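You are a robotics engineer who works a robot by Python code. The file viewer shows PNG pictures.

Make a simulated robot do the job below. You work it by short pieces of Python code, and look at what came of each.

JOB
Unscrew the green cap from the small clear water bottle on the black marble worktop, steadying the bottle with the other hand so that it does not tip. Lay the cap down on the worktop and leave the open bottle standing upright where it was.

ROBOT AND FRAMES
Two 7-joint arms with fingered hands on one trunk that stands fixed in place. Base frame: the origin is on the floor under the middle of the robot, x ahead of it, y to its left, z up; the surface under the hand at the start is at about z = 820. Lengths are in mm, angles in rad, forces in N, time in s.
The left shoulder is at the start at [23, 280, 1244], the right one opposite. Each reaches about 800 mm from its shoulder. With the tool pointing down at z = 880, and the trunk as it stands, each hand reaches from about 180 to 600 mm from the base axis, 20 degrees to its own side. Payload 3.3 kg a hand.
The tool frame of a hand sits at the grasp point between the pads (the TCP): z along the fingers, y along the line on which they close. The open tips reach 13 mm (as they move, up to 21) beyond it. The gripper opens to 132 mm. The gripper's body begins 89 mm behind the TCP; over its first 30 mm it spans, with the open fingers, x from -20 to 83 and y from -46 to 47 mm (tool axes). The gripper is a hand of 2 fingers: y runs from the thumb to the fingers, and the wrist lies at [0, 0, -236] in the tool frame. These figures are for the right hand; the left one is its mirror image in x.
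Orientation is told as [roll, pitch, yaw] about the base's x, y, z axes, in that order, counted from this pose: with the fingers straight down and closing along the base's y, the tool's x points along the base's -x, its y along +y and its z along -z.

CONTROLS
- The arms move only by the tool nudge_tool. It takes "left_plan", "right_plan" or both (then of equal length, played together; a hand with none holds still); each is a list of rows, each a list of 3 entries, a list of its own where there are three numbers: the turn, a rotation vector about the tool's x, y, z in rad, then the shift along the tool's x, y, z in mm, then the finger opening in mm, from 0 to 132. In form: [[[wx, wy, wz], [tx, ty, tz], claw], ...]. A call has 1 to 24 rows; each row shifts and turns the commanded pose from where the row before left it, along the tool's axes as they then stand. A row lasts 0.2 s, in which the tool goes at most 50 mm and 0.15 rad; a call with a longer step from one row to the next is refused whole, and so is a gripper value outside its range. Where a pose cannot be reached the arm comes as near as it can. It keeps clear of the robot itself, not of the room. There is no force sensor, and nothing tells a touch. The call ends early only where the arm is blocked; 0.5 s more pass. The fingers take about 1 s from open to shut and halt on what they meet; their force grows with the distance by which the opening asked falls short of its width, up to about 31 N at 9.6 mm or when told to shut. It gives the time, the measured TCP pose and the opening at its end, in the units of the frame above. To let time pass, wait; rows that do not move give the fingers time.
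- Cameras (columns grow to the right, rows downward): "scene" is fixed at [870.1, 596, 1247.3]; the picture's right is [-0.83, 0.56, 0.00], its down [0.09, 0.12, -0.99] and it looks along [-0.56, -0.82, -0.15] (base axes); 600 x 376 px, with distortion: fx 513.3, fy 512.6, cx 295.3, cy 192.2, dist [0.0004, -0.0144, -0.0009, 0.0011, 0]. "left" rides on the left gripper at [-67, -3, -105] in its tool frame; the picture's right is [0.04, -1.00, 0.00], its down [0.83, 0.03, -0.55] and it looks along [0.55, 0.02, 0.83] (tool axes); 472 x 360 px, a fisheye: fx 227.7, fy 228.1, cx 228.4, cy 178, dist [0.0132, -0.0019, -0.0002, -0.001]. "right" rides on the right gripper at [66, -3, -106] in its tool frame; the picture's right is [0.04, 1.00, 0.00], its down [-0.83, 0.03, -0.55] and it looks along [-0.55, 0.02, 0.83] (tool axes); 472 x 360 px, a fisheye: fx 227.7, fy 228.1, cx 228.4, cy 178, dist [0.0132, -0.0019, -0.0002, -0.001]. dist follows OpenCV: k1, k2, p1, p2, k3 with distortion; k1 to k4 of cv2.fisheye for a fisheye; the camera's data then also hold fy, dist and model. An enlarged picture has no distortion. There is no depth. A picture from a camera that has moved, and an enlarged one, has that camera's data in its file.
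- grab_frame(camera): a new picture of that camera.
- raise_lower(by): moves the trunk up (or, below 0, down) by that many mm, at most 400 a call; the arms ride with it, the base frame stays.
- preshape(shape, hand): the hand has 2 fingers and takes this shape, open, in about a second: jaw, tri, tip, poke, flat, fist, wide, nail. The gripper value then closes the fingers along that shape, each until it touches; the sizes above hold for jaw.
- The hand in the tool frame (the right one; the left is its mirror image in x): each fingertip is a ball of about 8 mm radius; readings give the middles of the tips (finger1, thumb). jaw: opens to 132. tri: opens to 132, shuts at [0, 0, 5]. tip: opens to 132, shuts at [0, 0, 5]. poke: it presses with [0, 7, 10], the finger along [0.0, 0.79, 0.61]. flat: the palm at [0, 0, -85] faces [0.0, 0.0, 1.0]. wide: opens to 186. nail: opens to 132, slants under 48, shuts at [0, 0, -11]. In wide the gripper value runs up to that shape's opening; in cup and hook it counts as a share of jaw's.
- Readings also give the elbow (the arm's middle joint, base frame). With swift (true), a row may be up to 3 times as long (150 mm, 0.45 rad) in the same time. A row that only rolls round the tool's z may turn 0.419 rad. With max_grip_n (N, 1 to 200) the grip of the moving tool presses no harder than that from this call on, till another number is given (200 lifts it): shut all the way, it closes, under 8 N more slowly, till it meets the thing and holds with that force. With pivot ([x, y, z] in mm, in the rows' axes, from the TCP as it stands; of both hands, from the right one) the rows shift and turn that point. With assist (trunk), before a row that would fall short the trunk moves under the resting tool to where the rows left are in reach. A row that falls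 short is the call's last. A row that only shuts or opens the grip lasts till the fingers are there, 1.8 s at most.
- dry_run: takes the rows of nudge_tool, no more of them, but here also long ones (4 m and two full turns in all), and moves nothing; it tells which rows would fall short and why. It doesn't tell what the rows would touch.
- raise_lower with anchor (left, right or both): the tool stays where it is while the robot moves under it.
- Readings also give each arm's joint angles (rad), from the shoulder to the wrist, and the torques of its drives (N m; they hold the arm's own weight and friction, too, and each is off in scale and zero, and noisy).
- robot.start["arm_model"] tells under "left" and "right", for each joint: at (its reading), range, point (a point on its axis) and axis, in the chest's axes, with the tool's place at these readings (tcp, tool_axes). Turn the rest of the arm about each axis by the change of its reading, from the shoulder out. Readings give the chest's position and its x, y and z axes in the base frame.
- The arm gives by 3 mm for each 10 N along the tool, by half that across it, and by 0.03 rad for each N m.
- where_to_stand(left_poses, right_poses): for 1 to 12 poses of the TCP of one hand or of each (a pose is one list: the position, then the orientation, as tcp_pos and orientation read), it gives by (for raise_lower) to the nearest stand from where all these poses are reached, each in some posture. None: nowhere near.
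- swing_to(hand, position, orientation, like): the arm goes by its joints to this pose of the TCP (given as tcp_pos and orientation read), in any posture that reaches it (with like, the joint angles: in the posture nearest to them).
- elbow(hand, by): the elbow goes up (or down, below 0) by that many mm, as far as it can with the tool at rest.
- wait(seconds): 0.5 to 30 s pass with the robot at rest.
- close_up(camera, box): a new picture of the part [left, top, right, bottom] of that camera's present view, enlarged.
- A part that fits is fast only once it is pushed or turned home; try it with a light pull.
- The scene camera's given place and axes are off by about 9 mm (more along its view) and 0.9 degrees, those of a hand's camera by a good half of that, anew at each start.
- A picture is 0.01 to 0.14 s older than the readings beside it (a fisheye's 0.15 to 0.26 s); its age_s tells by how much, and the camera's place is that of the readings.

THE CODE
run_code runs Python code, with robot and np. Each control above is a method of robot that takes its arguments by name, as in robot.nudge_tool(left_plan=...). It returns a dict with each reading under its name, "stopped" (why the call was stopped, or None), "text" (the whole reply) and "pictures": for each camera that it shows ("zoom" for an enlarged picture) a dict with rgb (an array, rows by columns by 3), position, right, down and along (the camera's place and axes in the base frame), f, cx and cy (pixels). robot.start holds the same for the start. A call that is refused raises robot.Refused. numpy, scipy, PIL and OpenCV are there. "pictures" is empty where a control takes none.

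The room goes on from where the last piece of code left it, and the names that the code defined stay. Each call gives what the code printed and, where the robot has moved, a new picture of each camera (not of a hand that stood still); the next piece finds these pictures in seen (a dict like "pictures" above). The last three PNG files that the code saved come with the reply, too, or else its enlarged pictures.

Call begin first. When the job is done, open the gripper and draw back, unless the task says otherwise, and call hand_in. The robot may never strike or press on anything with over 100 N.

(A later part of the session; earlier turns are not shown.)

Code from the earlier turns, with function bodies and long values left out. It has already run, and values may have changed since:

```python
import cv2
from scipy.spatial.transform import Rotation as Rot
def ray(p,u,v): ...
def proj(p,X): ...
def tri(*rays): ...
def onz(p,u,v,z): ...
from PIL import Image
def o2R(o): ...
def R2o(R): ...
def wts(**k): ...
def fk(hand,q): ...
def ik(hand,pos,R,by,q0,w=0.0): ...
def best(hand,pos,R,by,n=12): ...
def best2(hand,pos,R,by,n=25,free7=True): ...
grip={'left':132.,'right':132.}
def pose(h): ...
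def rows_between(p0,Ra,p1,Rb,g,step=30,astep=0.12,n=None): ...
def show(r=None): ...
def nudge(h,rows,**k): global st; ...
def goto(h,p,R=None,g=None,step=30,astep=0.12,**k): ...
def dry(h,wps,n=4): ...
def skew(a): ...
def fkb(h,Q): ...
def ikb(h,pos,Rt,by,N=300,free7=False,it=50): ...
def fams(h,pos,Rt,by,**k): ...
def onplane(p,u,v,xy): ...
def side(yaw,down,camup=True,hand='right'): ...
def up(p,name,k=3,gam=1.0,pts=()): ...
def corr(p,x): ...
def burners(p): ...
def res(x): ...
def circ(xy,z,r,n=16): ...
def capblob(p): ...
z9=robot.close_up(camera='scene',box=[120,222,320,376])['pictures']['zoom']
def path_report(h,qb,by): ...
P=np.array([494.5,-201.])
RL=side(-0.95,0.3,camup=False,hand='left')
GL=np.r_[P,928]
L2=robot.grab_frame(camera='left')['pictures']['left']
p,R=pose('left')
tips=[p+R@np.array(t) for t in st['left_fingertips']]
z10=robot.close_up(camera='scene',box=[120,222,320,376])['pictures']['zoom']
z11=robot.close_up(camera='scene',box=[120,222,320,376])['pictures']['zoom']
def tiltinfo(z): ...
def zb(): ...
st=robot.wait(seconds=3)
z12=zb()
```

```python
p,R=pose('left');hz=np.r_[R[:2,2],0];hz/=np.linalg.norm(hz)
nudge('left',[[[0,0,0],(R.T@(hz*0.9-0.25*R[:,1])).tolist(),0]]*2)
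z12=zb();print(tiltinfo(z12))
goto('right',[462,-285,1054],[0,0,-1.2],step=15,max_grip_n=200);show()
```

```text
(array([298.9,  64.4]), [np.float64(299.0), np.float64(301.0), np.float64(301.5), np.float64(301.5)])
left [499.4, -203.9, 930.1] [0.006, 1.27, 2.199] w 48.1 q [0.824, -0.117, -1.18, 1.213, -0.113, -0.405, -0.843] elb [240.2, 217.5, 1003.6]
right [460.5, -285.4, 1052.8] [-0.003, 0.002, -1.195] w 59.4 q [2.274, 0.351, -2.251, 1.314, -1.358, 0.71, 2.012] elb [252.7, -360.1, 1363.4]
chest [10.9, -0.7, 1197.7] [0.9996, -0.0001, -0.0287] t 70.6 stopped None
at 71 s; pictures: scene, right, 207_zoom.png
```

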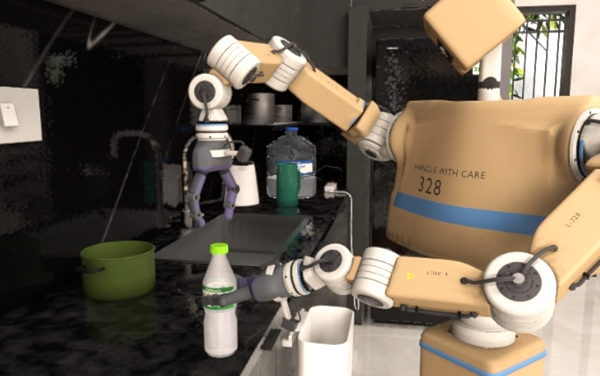

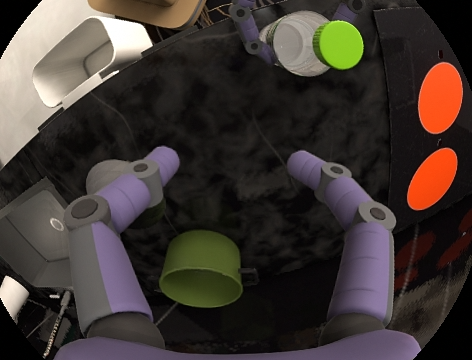

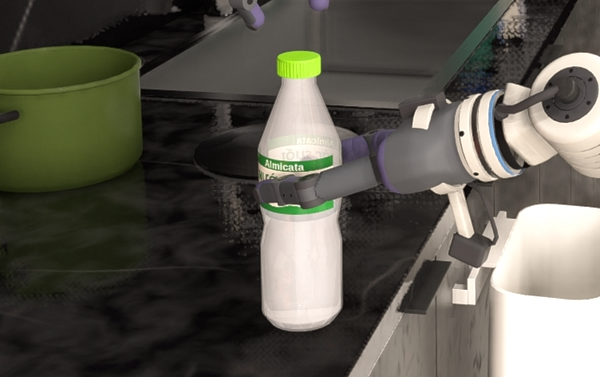

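```python
goto('right',[495,-201,1050],[0,0,-1.2],step=12);st=robot.wait(seconds=0.5);show()
def roll(h,a,g=None,step=0.3,dz=0.,**k):
    n=max(1,int(np.ceil(abs(a)/step)));g=grip[h] if g is None else g
    return nudge(h,[[[0,0,a/n],[0,0,dz/n],g]]*n,**k)
capviews=[]
def capview():
    z=robot.close_up(camera='right',box=[165,75,295,205])['pictures']['zoom'];capviews.append((z,pose('right')));return z
capview()
for i in range(2):
    roll('right',-1.571);st=robot.wait(seconds=0.5);show();capview()
Image.fromarray(np.concatenate([c[0]['rgb'] for c in capviews],1)).save('a.png')
```

```text
left [499.4, -203.8, 930.2] [0.007, 1.272, 2.2] w 48.1 q [0.822, -0.119, -1.18, 1.213, -0.113, -0.405, -0.843] elb [240.2, 217.5, 1003.6]
right [496.2, -201.7, 1053.2] [-0.003, -0.005, -1.202] w 59.4 q [2.187, 0.016, -2.342, 0.963, -1.323, 0.894, 2.026] elb [277.2, -262.3, 1344.3]
chest [10.6, -0.1, 1198.0] [0.9996, 0.0, -0.029] t 73.3 stopped None
left [499.4, -203.8, 930.4] [0.007, 1.272, 2.196] w 48.1 q [0.824, -0.119, -1.18, 1.213, -0.113, -0.405, -0.845] elb [238.6, 222.1, 1005.4]
right [496.0, -200.2, 1053.0] [0.002, 0.0, 0.371] w 59.4 q [2.232, 0.016, -2.435, 1.045, -1.161, 0.956, 0.576] elb [272.8, -264.4, 1354.2]
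chest [10.6, -0.1, 1198.2] [0.9996, 0.0, -0.0289] t 75.4 stopped None
left [499.4, -203.9, 930.3] [0.008, 1.271, 2.197] w 48.2 q [0.824, -0.119, -1.18, 1.213, -0.113, -0.407, -0.843] elb [238.7, 219.8, 1004.6]
right [497.1, -200.1, 1051.1] [-0.002, -0.002, 1.939] w 59.4 q [2.251, 0.016, -2.471, 1.082, -1.086, 0.972, -0.934] elb [269.7, -269.3, 1358.8]
chest [10.6, -0.1, 1197.7] [0.9996, 0.0, -0.029] t 77.4 stopped None
at 77 s; pictures: scene, right, a.png
```

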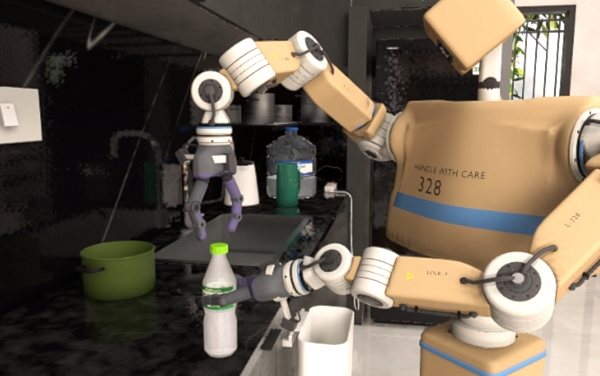

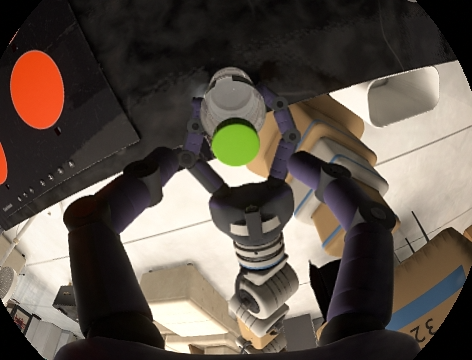

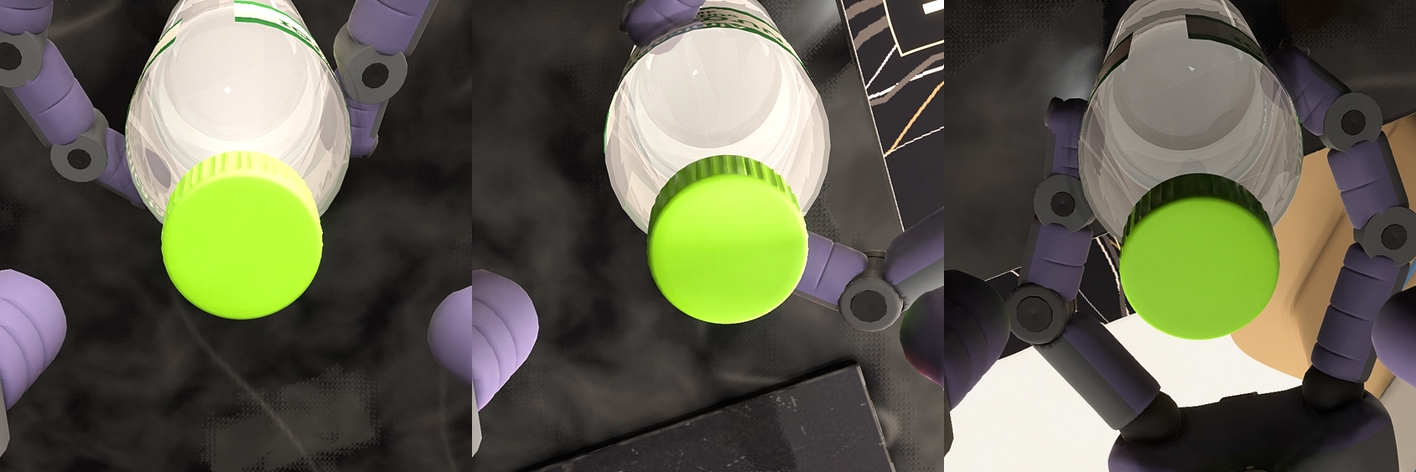

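```python
uv=[]
for z,_ in capviews:
    im=z['rgb'].astype(int);m=((im[...,1]>120)&(im[...,1]-im[...,2]>70)&(im[...,1]>=im[...,0])).astype(np.uint8);m[:140]=0
    cs,_=cv2.findContours(m,cv2.RETR_EXTERNAL,cv2.CHAIN_APPROX_NONE);c=max(cs,key=len)[:,0].astype(float)
    c=c[c[:,1]>c[:,1].max()-75]
    X=np.array([onz(z,u,v,1022) for u,v in c])[:,:2]
    A=np.c_[2*X,np.ones(len(X))];s_=np.linalg.lstsq(A,(X**2).sum(1),rcond=None)[0]
    uv.append(s_[:2]);print(s_[:2],np.sqrt(s_[2]+s_[:2]@s_[:2]))
A=np.concatenate([np.c_[np.eye(2),c[1][1][:2,:2]] for c in capviews]);sol_=np.linalg.lstsq(A,np.concatenate(uv),rcond=None);print(sol_[0],sol_[1])
CAP=sol_[0][:2];offR=sol_[0][2:]
p,R=pose('right');tips=[p+R@np.array(t) for t in st['right_fingertips']]
z13=robot.close_up(camera='scene',box=[170,205,270,275])['pictures']['zoom']
up(z13,'a.png',2,0.8,tips+[[*CAP,1022],[*CAP,1007]]);print(tips)
```

```text
[ 494.321 -193.803] 15.581019331338831
[ 488.591 -197.541] 15.258976213453801
[ 492.616 -203.247] 15.597303561702107
[ 493.431 -198.489    4.121    2.544] [0.022]
[array([ 461.1  , -213.442, 1045.924]), array([ 532.186, -186.553, 1045.975])]
at 77 s; pictures: a.png
```

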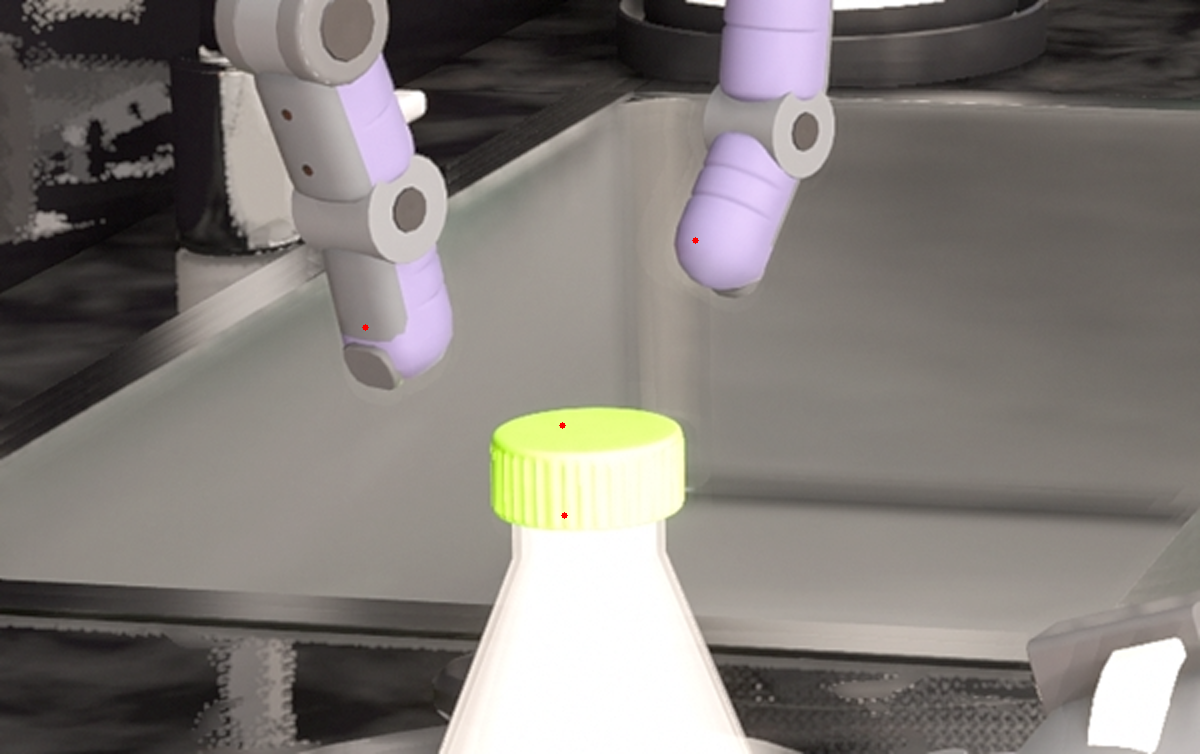

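```python
roll('right',3.6,g=50)
def down_R(h='right'):
    return o2R([0,0,st[h+'_orientation'][2]])
def settle(h,p,R,n=3,tol=0.8,**k):
    global st
    for i in range(n):
        p0,Ra=pose(h)
        if np.linalg.norm(p0-p)<tol and np.linalg.norm(Rot.from_matrix(Ra.T@R).as_rotvec())<0.006: break
        goto(h,p,R,step=4,**k)
Rd=down_R()
goto('right',[*CAP,1040],Rd,step=5);show()
goto('right',[*CAP,1022],Rd,step=4);show()
settle('right',np.r_[CAP,1020.5],Rd);show();print(st['right_fingertips'])
def zc(): return robot.close_up(camera='scene',box=[170,215,270,285])['pictures']['zoom']
z14=zc()
zl=robot.close_up(camera='left',box=[170,220,310,330])['pictures']['zoom']
```

```text
left [499.4, -203.9, 930.3] [0.008, 1.269, 2.197] w 48.2 q [0.824, -0.117, -1.178, 1.216, -0.115, -0.408, -0.843] elb [238.7, 219.8, 1004.6]
right [493.7, -199.8, 1038.5] [-0.005, -0.003, -1.661] w 49.7 q [2.166, 0.031, -2.309, 0.995, -1.311, 0.852, 2.519] elb [281.6, -268.3, 1339.2]
chest [10.6, -2.1, 1197.1] [0.9996, 0.0, -0.0293] t 81.4 stopped None
left [499.4, -203.9, 930.3] [0.006, 1.272, 2.196] w 48.2 q [0.824, -0.117, -1.178, 1.216, -0.115, -0.408, -0.843] elb [238.7, 219.8, 1004.6]
right [492.6, -197.8, 1023.1] [0.01, 0.001, -1.661] w 49.7 q [2.138, 0.084, -2.238, 1.073, -1.295, 0.749, 2.576] elb [283.8, -284.3, 1330.5]
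chest [10.6, -2.2, 1197.1] [0.9996, 0.0, -0.0293] t 82.7 stopped None
left [498.6, -204.5, 929.9] [0.008, 1.271, 2.196] w 48.2 q [0.824, -0.117, -1.178, 1.216, -0.115, -0.408, -0.843] elb [238.7, 219.8, 1004.6]
right [494.1, -199.1, 1020.8] [0.003, 0.002, -1.669] w 49.7 q [2.128, 0.08, -2.246, 1.056, -1.295, 0.752, 2.571] elb [284.0, -278.4, 1330.9]
chest [10.6, -2.2, 1197.2] [0.9996, 0.0, -0.0293] t 84.1 stopped None
[[-0.1, 32.5, 5.8], [0.5, -33.4, 5.1]]
at 84 s; pictures: scene, right, 227_zoom.png, 228_zoom.png
```

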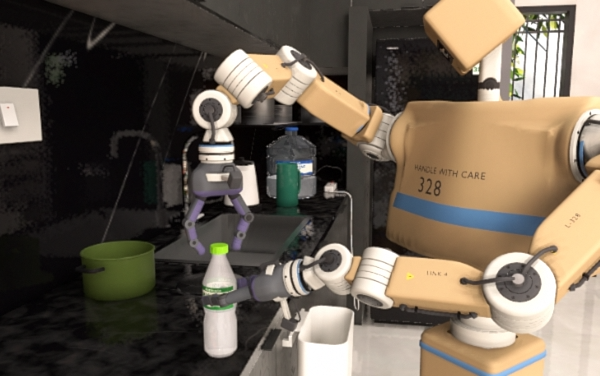

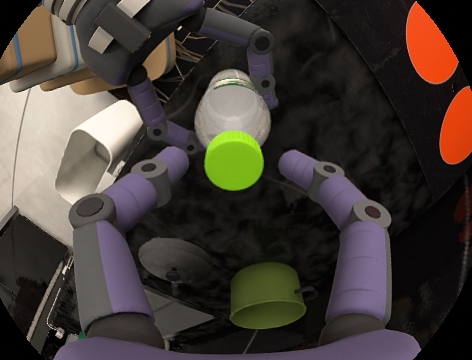

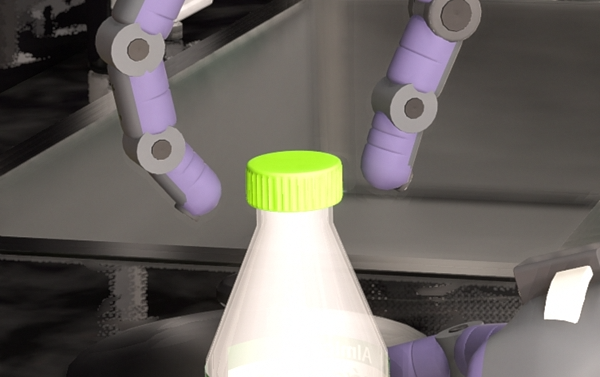

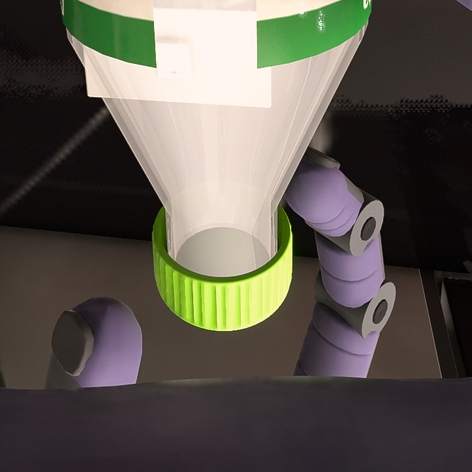

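```python
nudge('right',[[[0,0,0],[0,0,0],42],[[0,0,0],[0,0,0],35]],max_grip_n=26)
nudge('right',[[[0,0,0],[0,0,0],0]],max_grip_n=26);show();print(st['right_fingertips'],st['right_joint torques'])
def look():
    a=robot.close_up(camera='right',box=[170,85,300,215])['pictures']['zoom']['rgb']
    b=robot.close_up(camera='left',box=[140,130,330,320])['pictures']['zoom']['rgb']
    c=robot.close_up(camera='scene',box=[150,222,290,322])['pictures']['zoom']['rgb'][:,100:500]
    c=cv2.resize(c,(500,472));return np.concatenate([a,b,c],1)
l0=look()
for i in range(3):
    roll('right',-0.2,step=0.1,dz=-0.05);print(st['right_orientation'],st['right_joint torques'][6],st['right_gripper_width'],st['left_joint torques'])
show()
l1=look();Image.fromarray(np.concatenate([l0,l1],0)).save('a.png')
```

```text
left [498.9, -204.3, 929.7] [0.009, 1.27, 2.201] w 48.2 q [0.824, -0.117, -1.178, 1.218, -0.113, -0.41, -0.843] elb [237.0, 220.4, 1004.8]
right [495.7, -198.8, 1020.2] [0.007, 0.002, -1.671] w 26.8 q [2.126, 0.082, -2.241, 1.059, -1.293, 0.747, 2.576] elb [286.5, -281.0, 1330.0]
chest [10.7, -2.2, 1197.1] [0.9996, 0.0, -0.0294] t 86.3 stopped None
[[-0.1, 20.8, 5.4], [-0.4, -20.1, 4.2]] [16.06, 0.2, 3.11, -3.6, 0.25, -0.01, -0.01]
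[0.008, 0.003, -1.481] -0.23 27.0 [12.89, -5.58, 4.61, 4.15, 1.12, 0.39, -0.09]
[0.005, -0.002, -1.277] -0.34 26.9 [12.81, -5.78, 4.72, 4.42, 0.74, 0.53, -0.06]
[0.006, 0.001, -1.078] -0.46 26.9 [12.39, -5.85, 4.02, 4.62, 0.63, 0.76, -0.2]
left [499.0, -204.3, 930.0] [0.009, 1.27, 2.21] w 46.8 q [0.819, -0.12, -1.183, 1.216, -0.098, -0.419, -0.848] elb [234.7, 218.5, 1005.5]
right [494.8, -199.9, 1020.3] [0.006, 0.001, -1.078] w 26.9 q [2.168, 0.077, -2.332, 1.121, -1.173, 0.808, 2.066] elb [280.6, -283.1, 1338.7]
chest [9.5, -1.3, 1199.3] [0.9996, 0.0, -0.029] t 88.6 stopped None
at 89 s; pictures: scene, right, a.png
```

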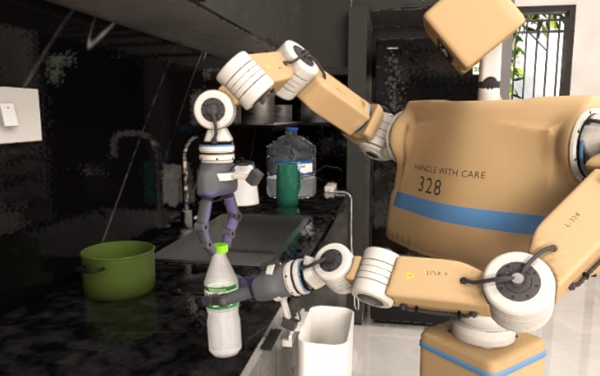

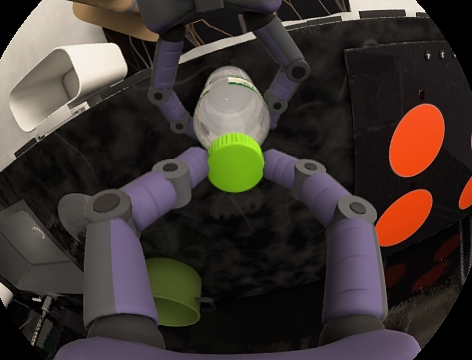

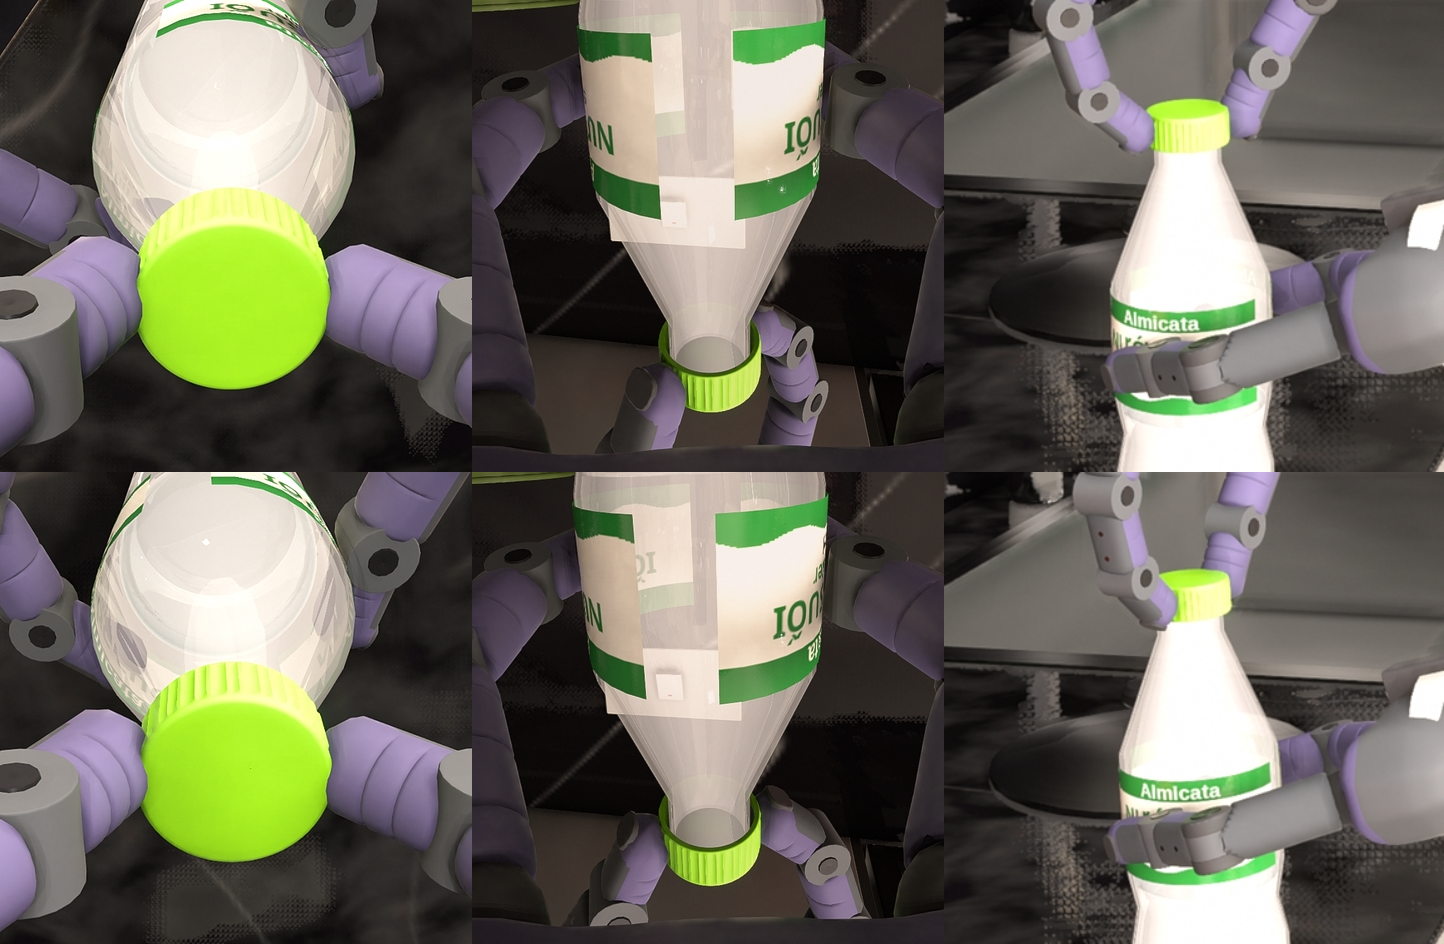

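```python
print(tiltinfo(zb()))
roll('right',0.04,step=0.04);print(st['right_joint torques'][6],st['left_joint torques'],st['left_fingertips'],st['right_fingertips'])
z15=zb();print(tiltinfo(z15));show()
zl=robot.close_up(camera='left',box=[100,10,370,330])['pictures']['zoom']
zr2=robot.close_up(camera='right',box=[140,30,330,200])['pictures']['zoom']
up(z15,'a.png',2,0.7);up(zr2,'b.png',2,0.8);up(zl,'c.png',2,1)
```

```text
(array([303.1,  63. ]), [np.float64(299.0), np.float64(309.0), np.float64(311.0), np.float64(312.5)])
-0.36 [13.21, -5.58, 4.38, 4.27, 0.56, 0.67, -0.16] [[-0.1, 30.9, 3.6], [0.5, -29.7, 3.4]] [[-0.1, 20.8, 5.4], [-0.4, -20.1, 4.2]]
(array([303.5,  63.2]), [np.float64(300.0), np.float64(309.0), np.float64(311.0), np.float64(312.0)])
left [498.8, -204.5, 929.9] [0.009, 1.27, 2.21] w 46.8 q [0.819, -0.12, -1.183, 1.215, -0.099, -0.415, -0.846] elb [235.0, 219.6, 1007.4]
right [494.4, -199.7, 1020.3] [0.005, 0.001, -1.12] w 26.9 q [2.164, 0.079, -2.32, 1.121, -1.187, 0.796, 2.103] elb [280.6, -283.1, 1338.7]
chest [9.5, -1.3, 1199.4] [0.9996, 0.0, -0.0289] t 89.2 stopped None
at 89 s; pictures: scene, a.png, b.png, c.png
```

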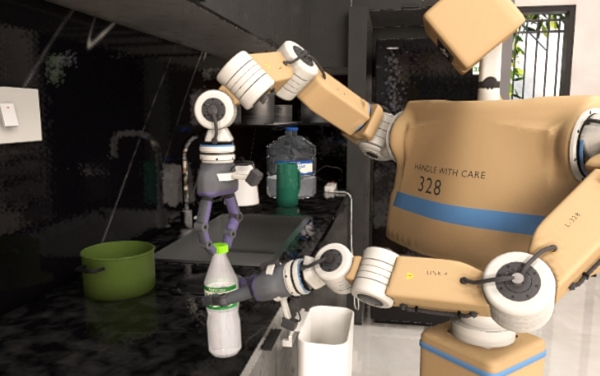

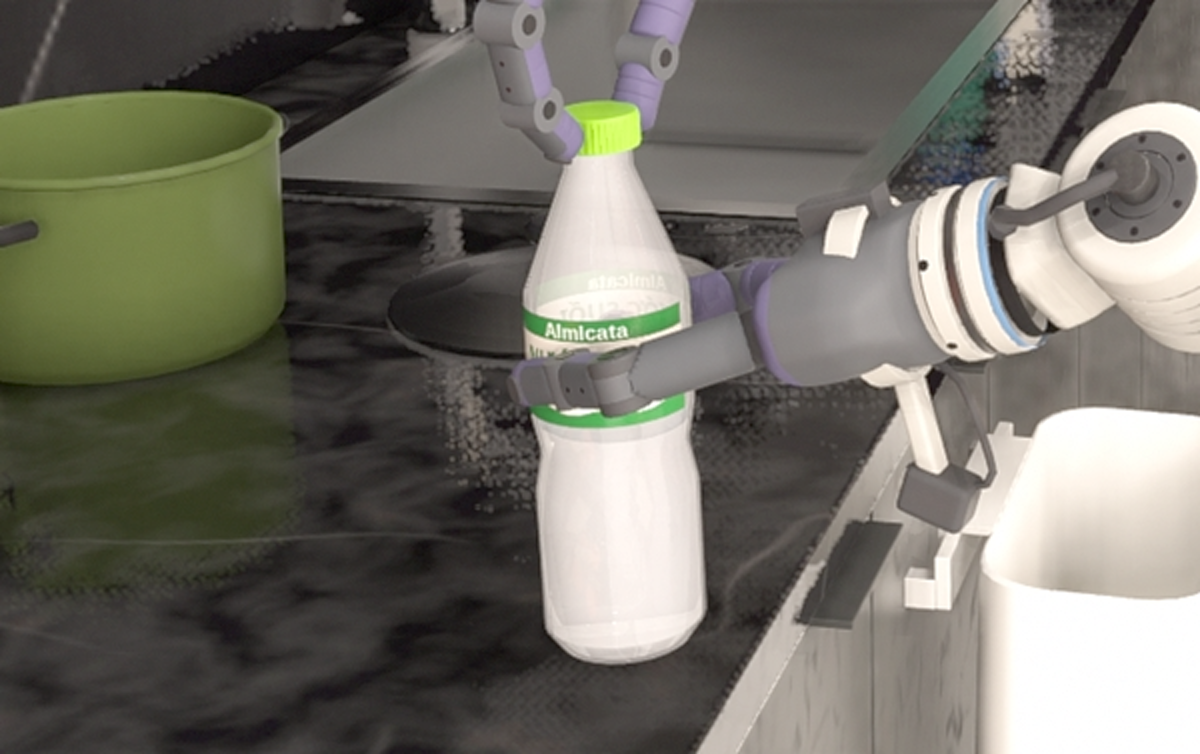

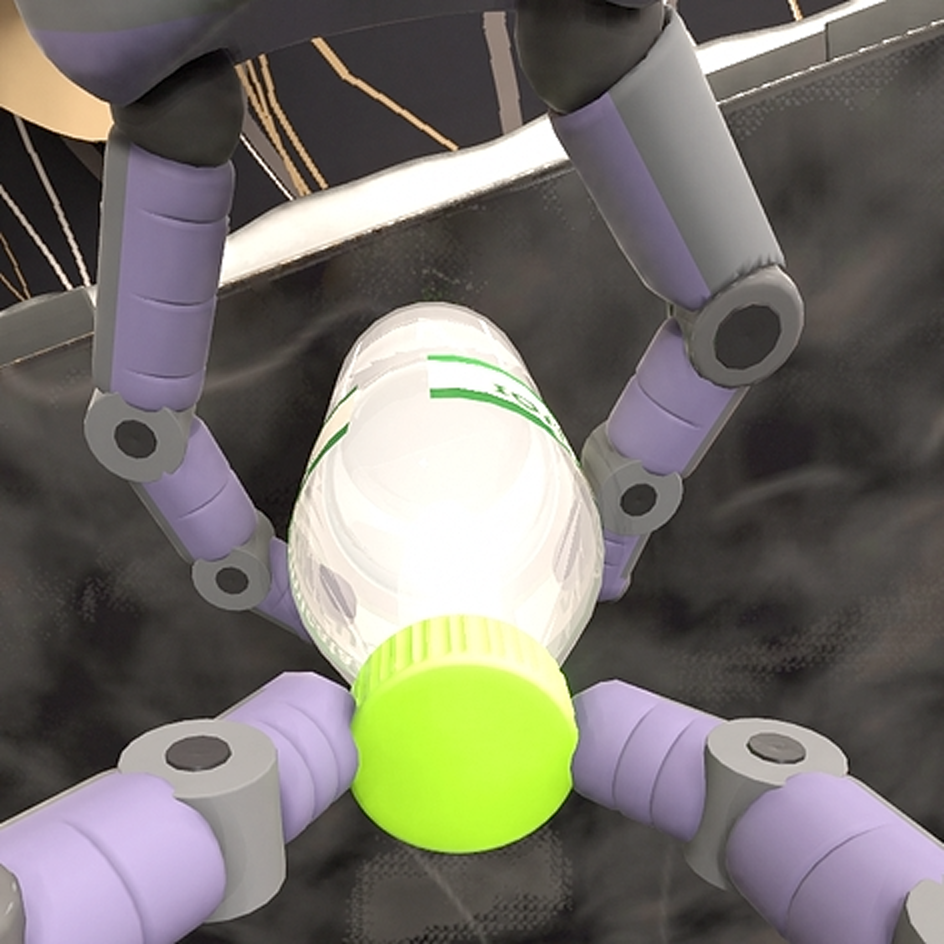

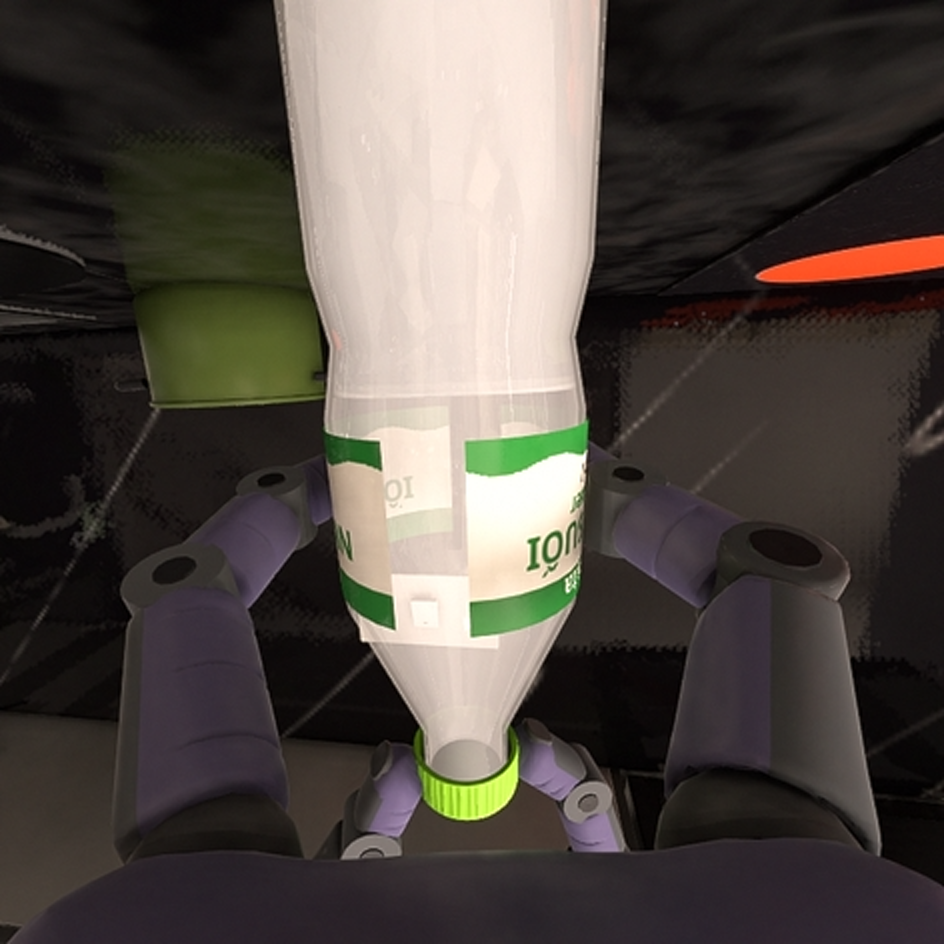

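```python
for i in range(5):
    roll('right',0.04,step=0.04);tq=st['right_joint torques'][6];print(st['right_orientation'][2],tq,st['left_joint torques'][6],st['left_fingertips'])
    if tq>-0.06: break
print(tiltinfo(zb()))
l2=look();Image.fromarray(np.concatenate([l0,l2],0)).save('a.png')
```

```text
-1.153 -0.2 -0.1 [[-0.1, 30.9, 3.6], [0.5, -29.7, 3.4]]
-1.192 -0.21 -0.07 [[-0.1, 30.9, 3.6], [0.5, -29.7, 3.4]]
-1.231 -0.07 0.0 [[-0.1, 30.9, 3.6], [0.4, -31.0, 4.1]]
-1.273 0.01 0.0 [[0.3, 29.3, 4.4], [0.4, -31.0, 4.1]]
(array([303. ,  63.9]), [np.float64(300.5), np.float64(308.0), np.float64(309.5), np.float64(310.5)])
at 91 s; pictures: scene, right, a.png
```

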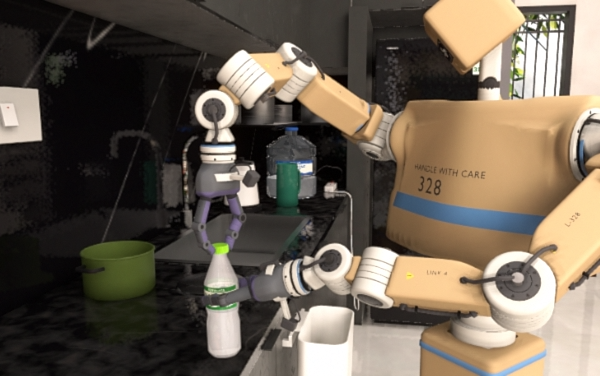

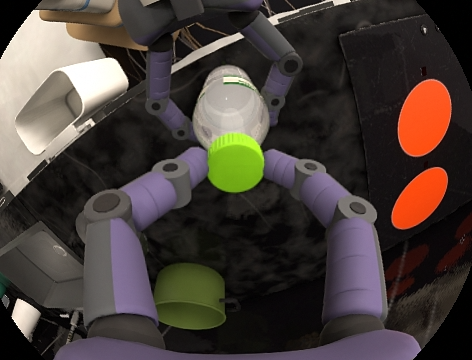

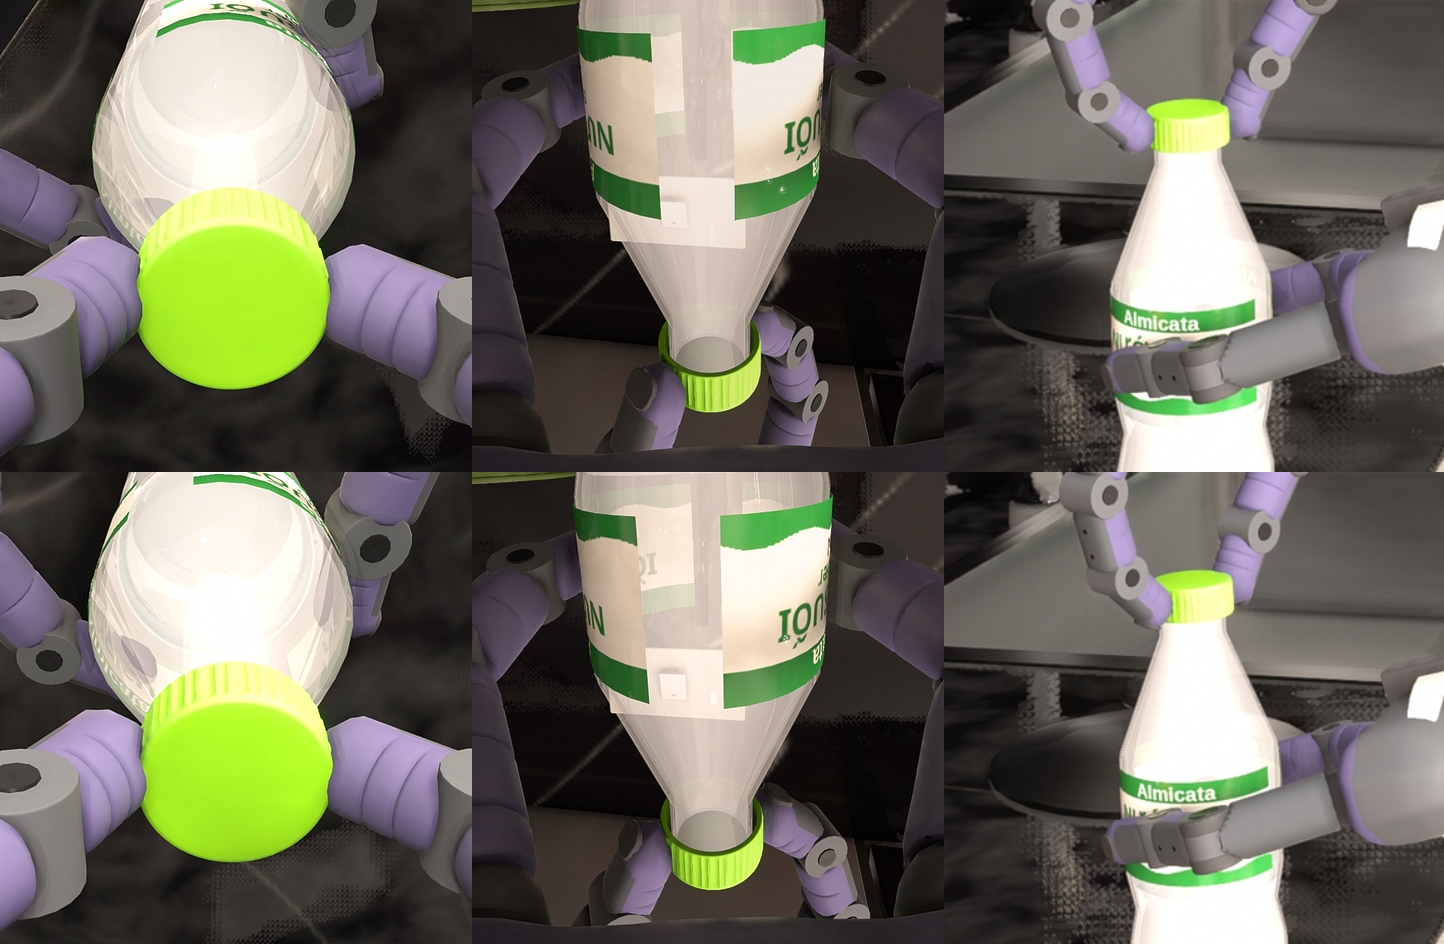

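```python
p,R=pose('left');hz=np.r_[R[:2,2],0];hz/=np.linalg.norm(hz)
nudge('left',[[[0,0,0],(R.T@(hz*1.0)).tolist(),0]]*4);print(tiltinfo(zb()))
nudge('right',[[[0,0,0],[0,0,0],g] for g in (26,32,40,50)]);print(tiltinfo(zb()))
nudge('left',[[[0,0,0],[0,0,0],g] for g in (44,49,54,60,68,74)]);st=robot.wait(seconds=1);print(tiltinfo(zb()));show()
def capcentre(zc_=1022):
    z=robot.close_up(camera='right',box=[165,85,295,215])['pictures']['zoom']
    im=z['rgb'].astype(int);m=((im[...,1]>120)&(im[...,1]-im[...,2]>70)&(im[...,1]>=im[...,0])).astype(np.uint8);m[:100]=0
    cs,_=cv2.findContours(m,cv2.RETR_EXTERNAL,cv2.CHAIN_APPROX_NONE);c=max(cs,key=len)[:,0].astype(float)
    c=c[c[:,1]>c[:,1].max()-80]
    X=np.array([onz(z,u,v,zc_) for u,v in c])[:,:2]
    A=np.c_[2*X,np.ones(len(X))];s_=np.linalg.lstsq(A,(X**2).sum(1),rcond=None)[0]
    return s_[:2]-pose('right')[1][:2,:2]@offR,np.sqrt(s_[2]+s_[:2]@s_[:2])
print(capcentre())
```

```text
(array([302.4,  63.8]), [np.float64(299.5), np.float64(304.0), np.float64(305.0), np.float64(305.5)])
(array([300.9,  65.3]), [np.float64(300.5), np.float64(303.0), np.float64(304.0), np.float64(304.5)])
(array([300. ,  65.5]), [np.float64(299.0), np.float64(303.0), np.float64(303.5), np.float64(304.0)])
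left [501.2, -206.4, 930.2] [0.008, 1.271, 2.195] w 73.8 q [0.829, -0.129, -1.178, 1.192, -0.113, -0.396, -0.843] elb [238.4, 216.0, 1009.7]
right [493.8, -198.4, 1020.9] [0.008, -0.001, -1.271] w 49.3 q [2.149, 0.084, -2.278, 1.105, -1.236, 0.766, 2.225] elb [284.1, -283.6, 1337.2]
chest [9.4, -1.2, 1199.4] [0.9996, 0.0, -0.0288] t 97.2 stopped None
(array([ 493.82, -196.15]), np.float64(15.522593686340388))
at 97 s; pictures: scene, right, left, 260_zoom.png, 263_zoom.png, 264_zoom.png
```

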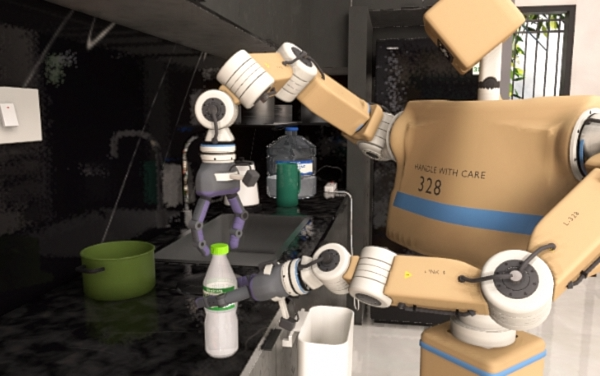

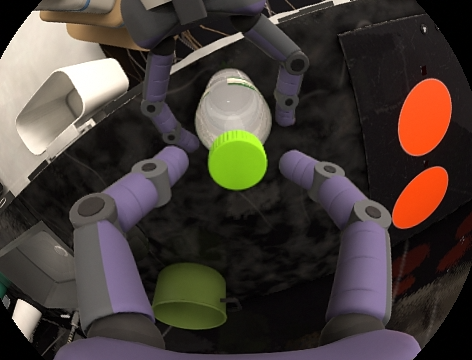

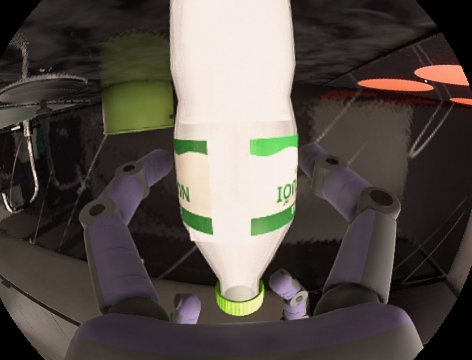

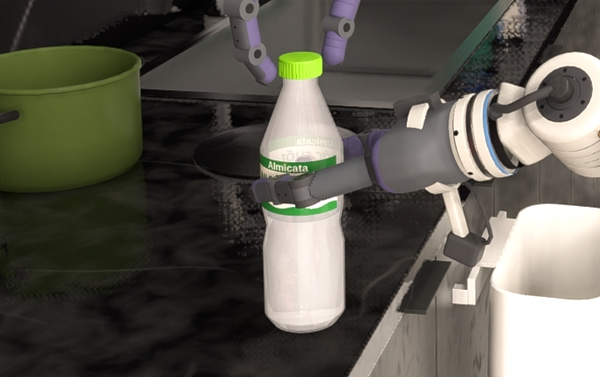

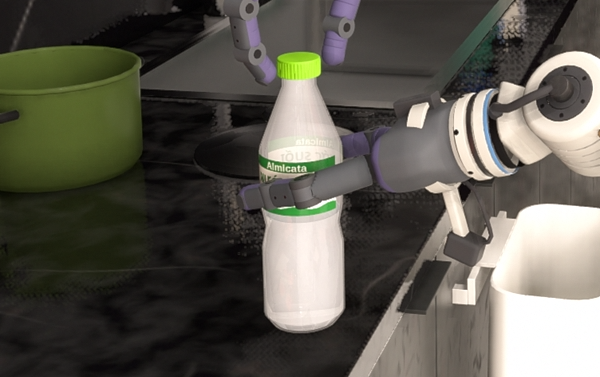

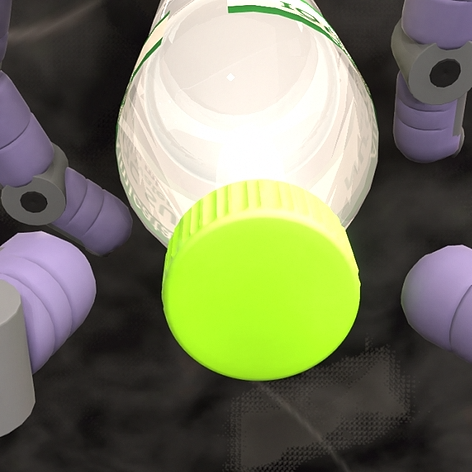

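```python
CAP=np.array([493.8,-196.2])
tgt=np.r_[CAP,931.5]-1.5*hz
goto('left',tgt,RL,step=4);settle('left',tgt,RL,n=2,tol=1.0);show()
nudge('left',[[[0,0,0],[0,0,0],g] for g in (68,63)],max_grip_n=200)
L3=robot.grab_frame(camera='left')['pictures']['left'];print(st['left_fingertips'])
zr3=robot.close_up(camera='right',box=[150,50,320,190])['pictures']['zoom']
up(L3,'a.png',3,1.3);up(zr3,'b.png',2,0.8);print(tiltinfo(zb()))
```

```text
left [493.7, -194.7, 931.4] [0.009, 1.269, 2.205] w 73.8 q [0.806, -0.087, -1.18, 1.279, -0.108, -0.443, -0.843] elb [233.3, 226.8, 1002.1]
right [493.8, -198.4, 1020.9] [0.008, -0.001, -1.271] w 49.3 q [2.149, 0.084, -2.278, 1.105, -1.236, 0.766, 2.225] elb [284.1, -283.6, 1337.2]
chest [9.3, -1.2, 1199.4] [0.9996, 0.0, -0.0288] t 99.1 stopped None
[[0.6, 39.2, 4.4], [0.1, -39.7, 3.8]]
(array([299.8,  65.5]), [np.float64(299.0), np.float64(303.0), np.float64(303.5), np.float64(304.0)])
at 100 s; pictures: scene, left, a.png, b.png
```

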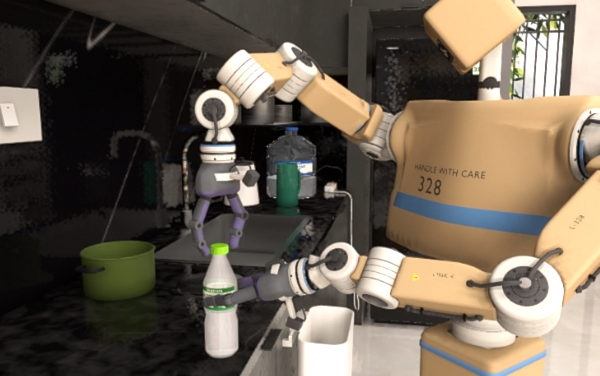

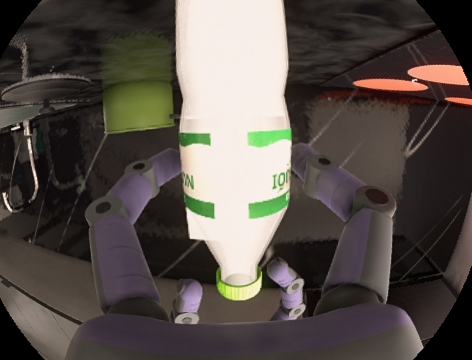

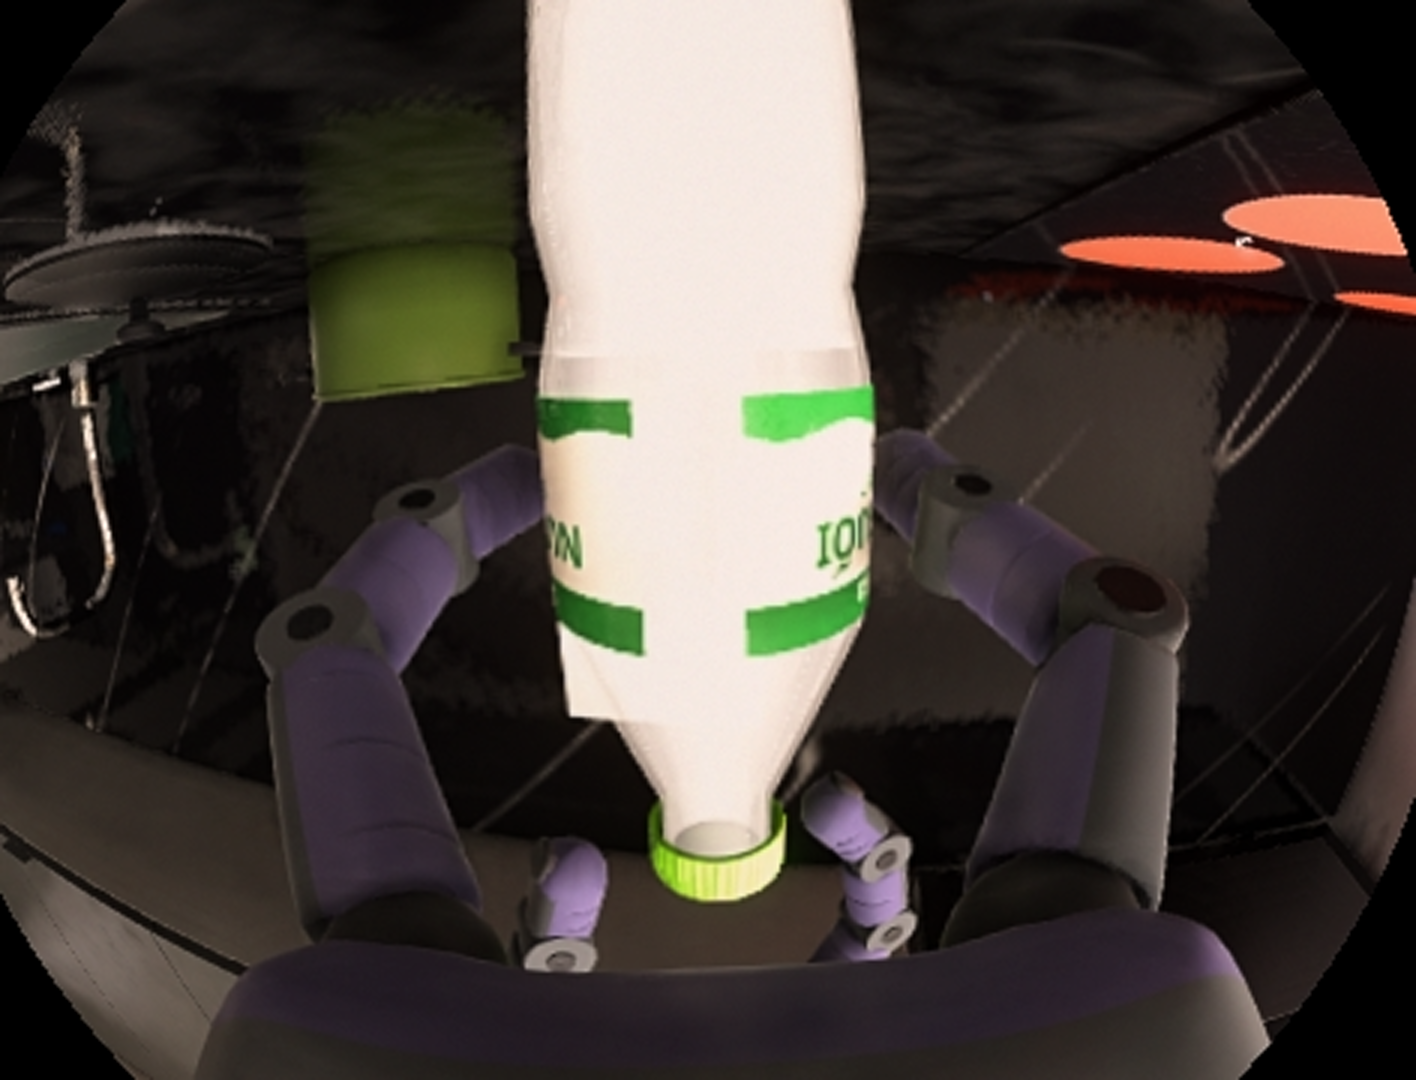

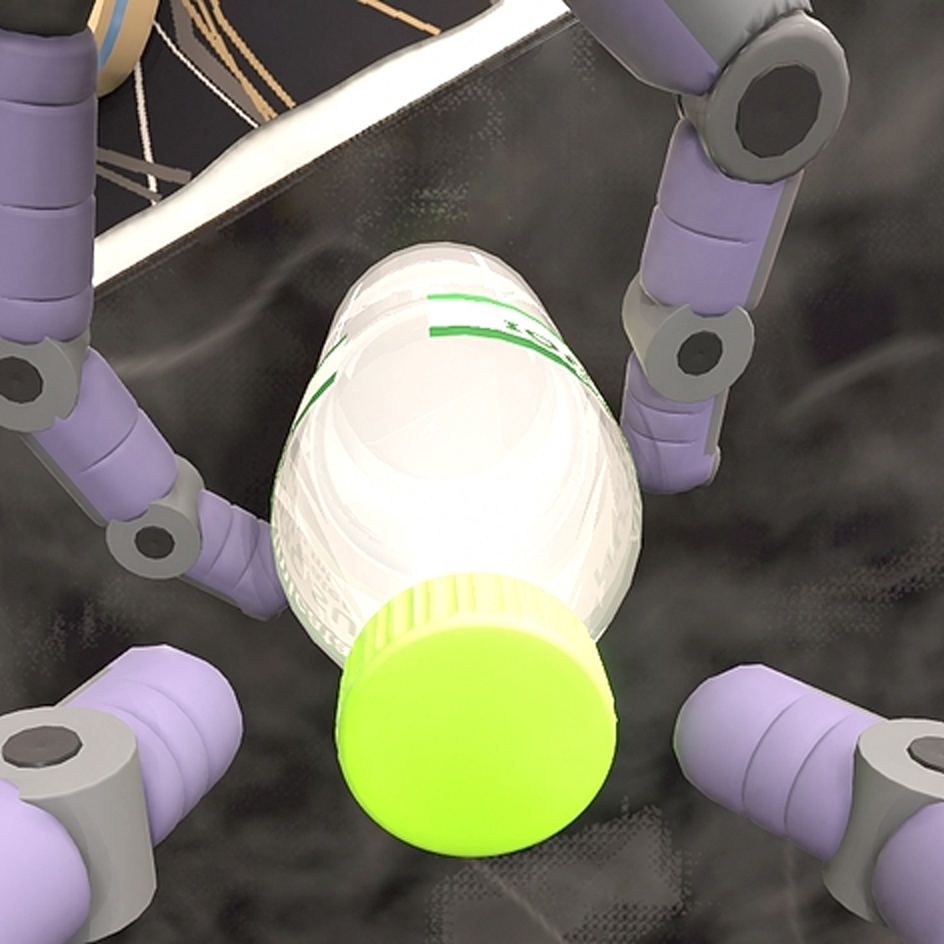

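```python
a=onz(zr3,258/2,572/2,930);b=onz(zr3,660/2,450/2,930)
# label front points (top band upper edge z~953, bottom band lower edge z~913)
pts=[onz(zr3,u/2,v/2,953) for u,v in ((430,336),(520,343),(590,385),(637,470),(641,520),(272,520),(280,460),(305,410))]
X=np.array(pts)[:,:2];A=np.c_[2*X,np.ones(len(X))];s_=np.linalg.lstsq(A,(X**2).sum(1),rcond=None)[0];print(s_[:2],np.sqrt(s_[2]+s_[:2]@s_[:2]))
mid=(a+b)/2;print(a,b,mid,(mid[:2]-s_[:2])@hz[:2],np.linalg.norm(a-b))
p,R=pose('left');print([p+R@np.array(t) for t in st['left_fingertips']])
```

```text
[ 494.934 -191.468] 30.549232688613195
[ 465.272 -219.3    930.   ] [ 527.919 -172.877  930.   ] [ 496.596 -196.088  930.   ] 4.72631755191848 77.9735754529651
[array([ 464.387, -221.406,  930.97 ]), array([ 527.921, -174.619,  930.46 ])]
at 100 s; pictures: none, as the robot has not moved
```

```python
p,R=pose('left')
nudge('left',[[[0,0,0],(R.T@(-hz*1.5)).tolist(),63]]*2+[[[0,0,0],[0,0,0],58],[[0,0,0],[0,0,0],54]])
nudge('left',[[[0,0,0],[0,0,0],0]],max_grip_n=200);st=robot.wait(seconds=1);show();print(st['left_fingertips'])
print(tiltinfo(zb()));c_=capcentre();print(c_)
zr3=robot.close_up(camera='right',box=[150,50,320,190])['pictures']['zoom'];up(zr3,'b.png',2,0.8)
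```

```text
left [491.2, -193.9, 932.1] [0.007, 1.271, 2.205] w 51.5 q [0.799, -0.073, -1.182, 1.304, -0.106, -0.454, -0.843] elb [233.9, 233.7, 998.6]
right [493.8, -198.3, 1020.9] [0.008, -0.001, -1.271] w 49.3 q [2.149, 0.084, -2.278, 1.105, -1.236, 0.766, 2.225] elb [284.1, -283.6, 1337.2]
chest [9.4, -1.1, 1199.4] [0.9996, 0.0, -0.0289] t 103.6 stopped None
[[0.2, 33.3, 4.5], [-0.2, -32.9, 4.3]]
(array([302.3,  65. ]), [np.float64(301.5), np.float64(305.0), np.float64(306.0), np.float64(306.5)])
(array([ 491.991, -195.917]), np.float64(15.517844158743207))
at 104 s; pictures: scene, left, b.png
```

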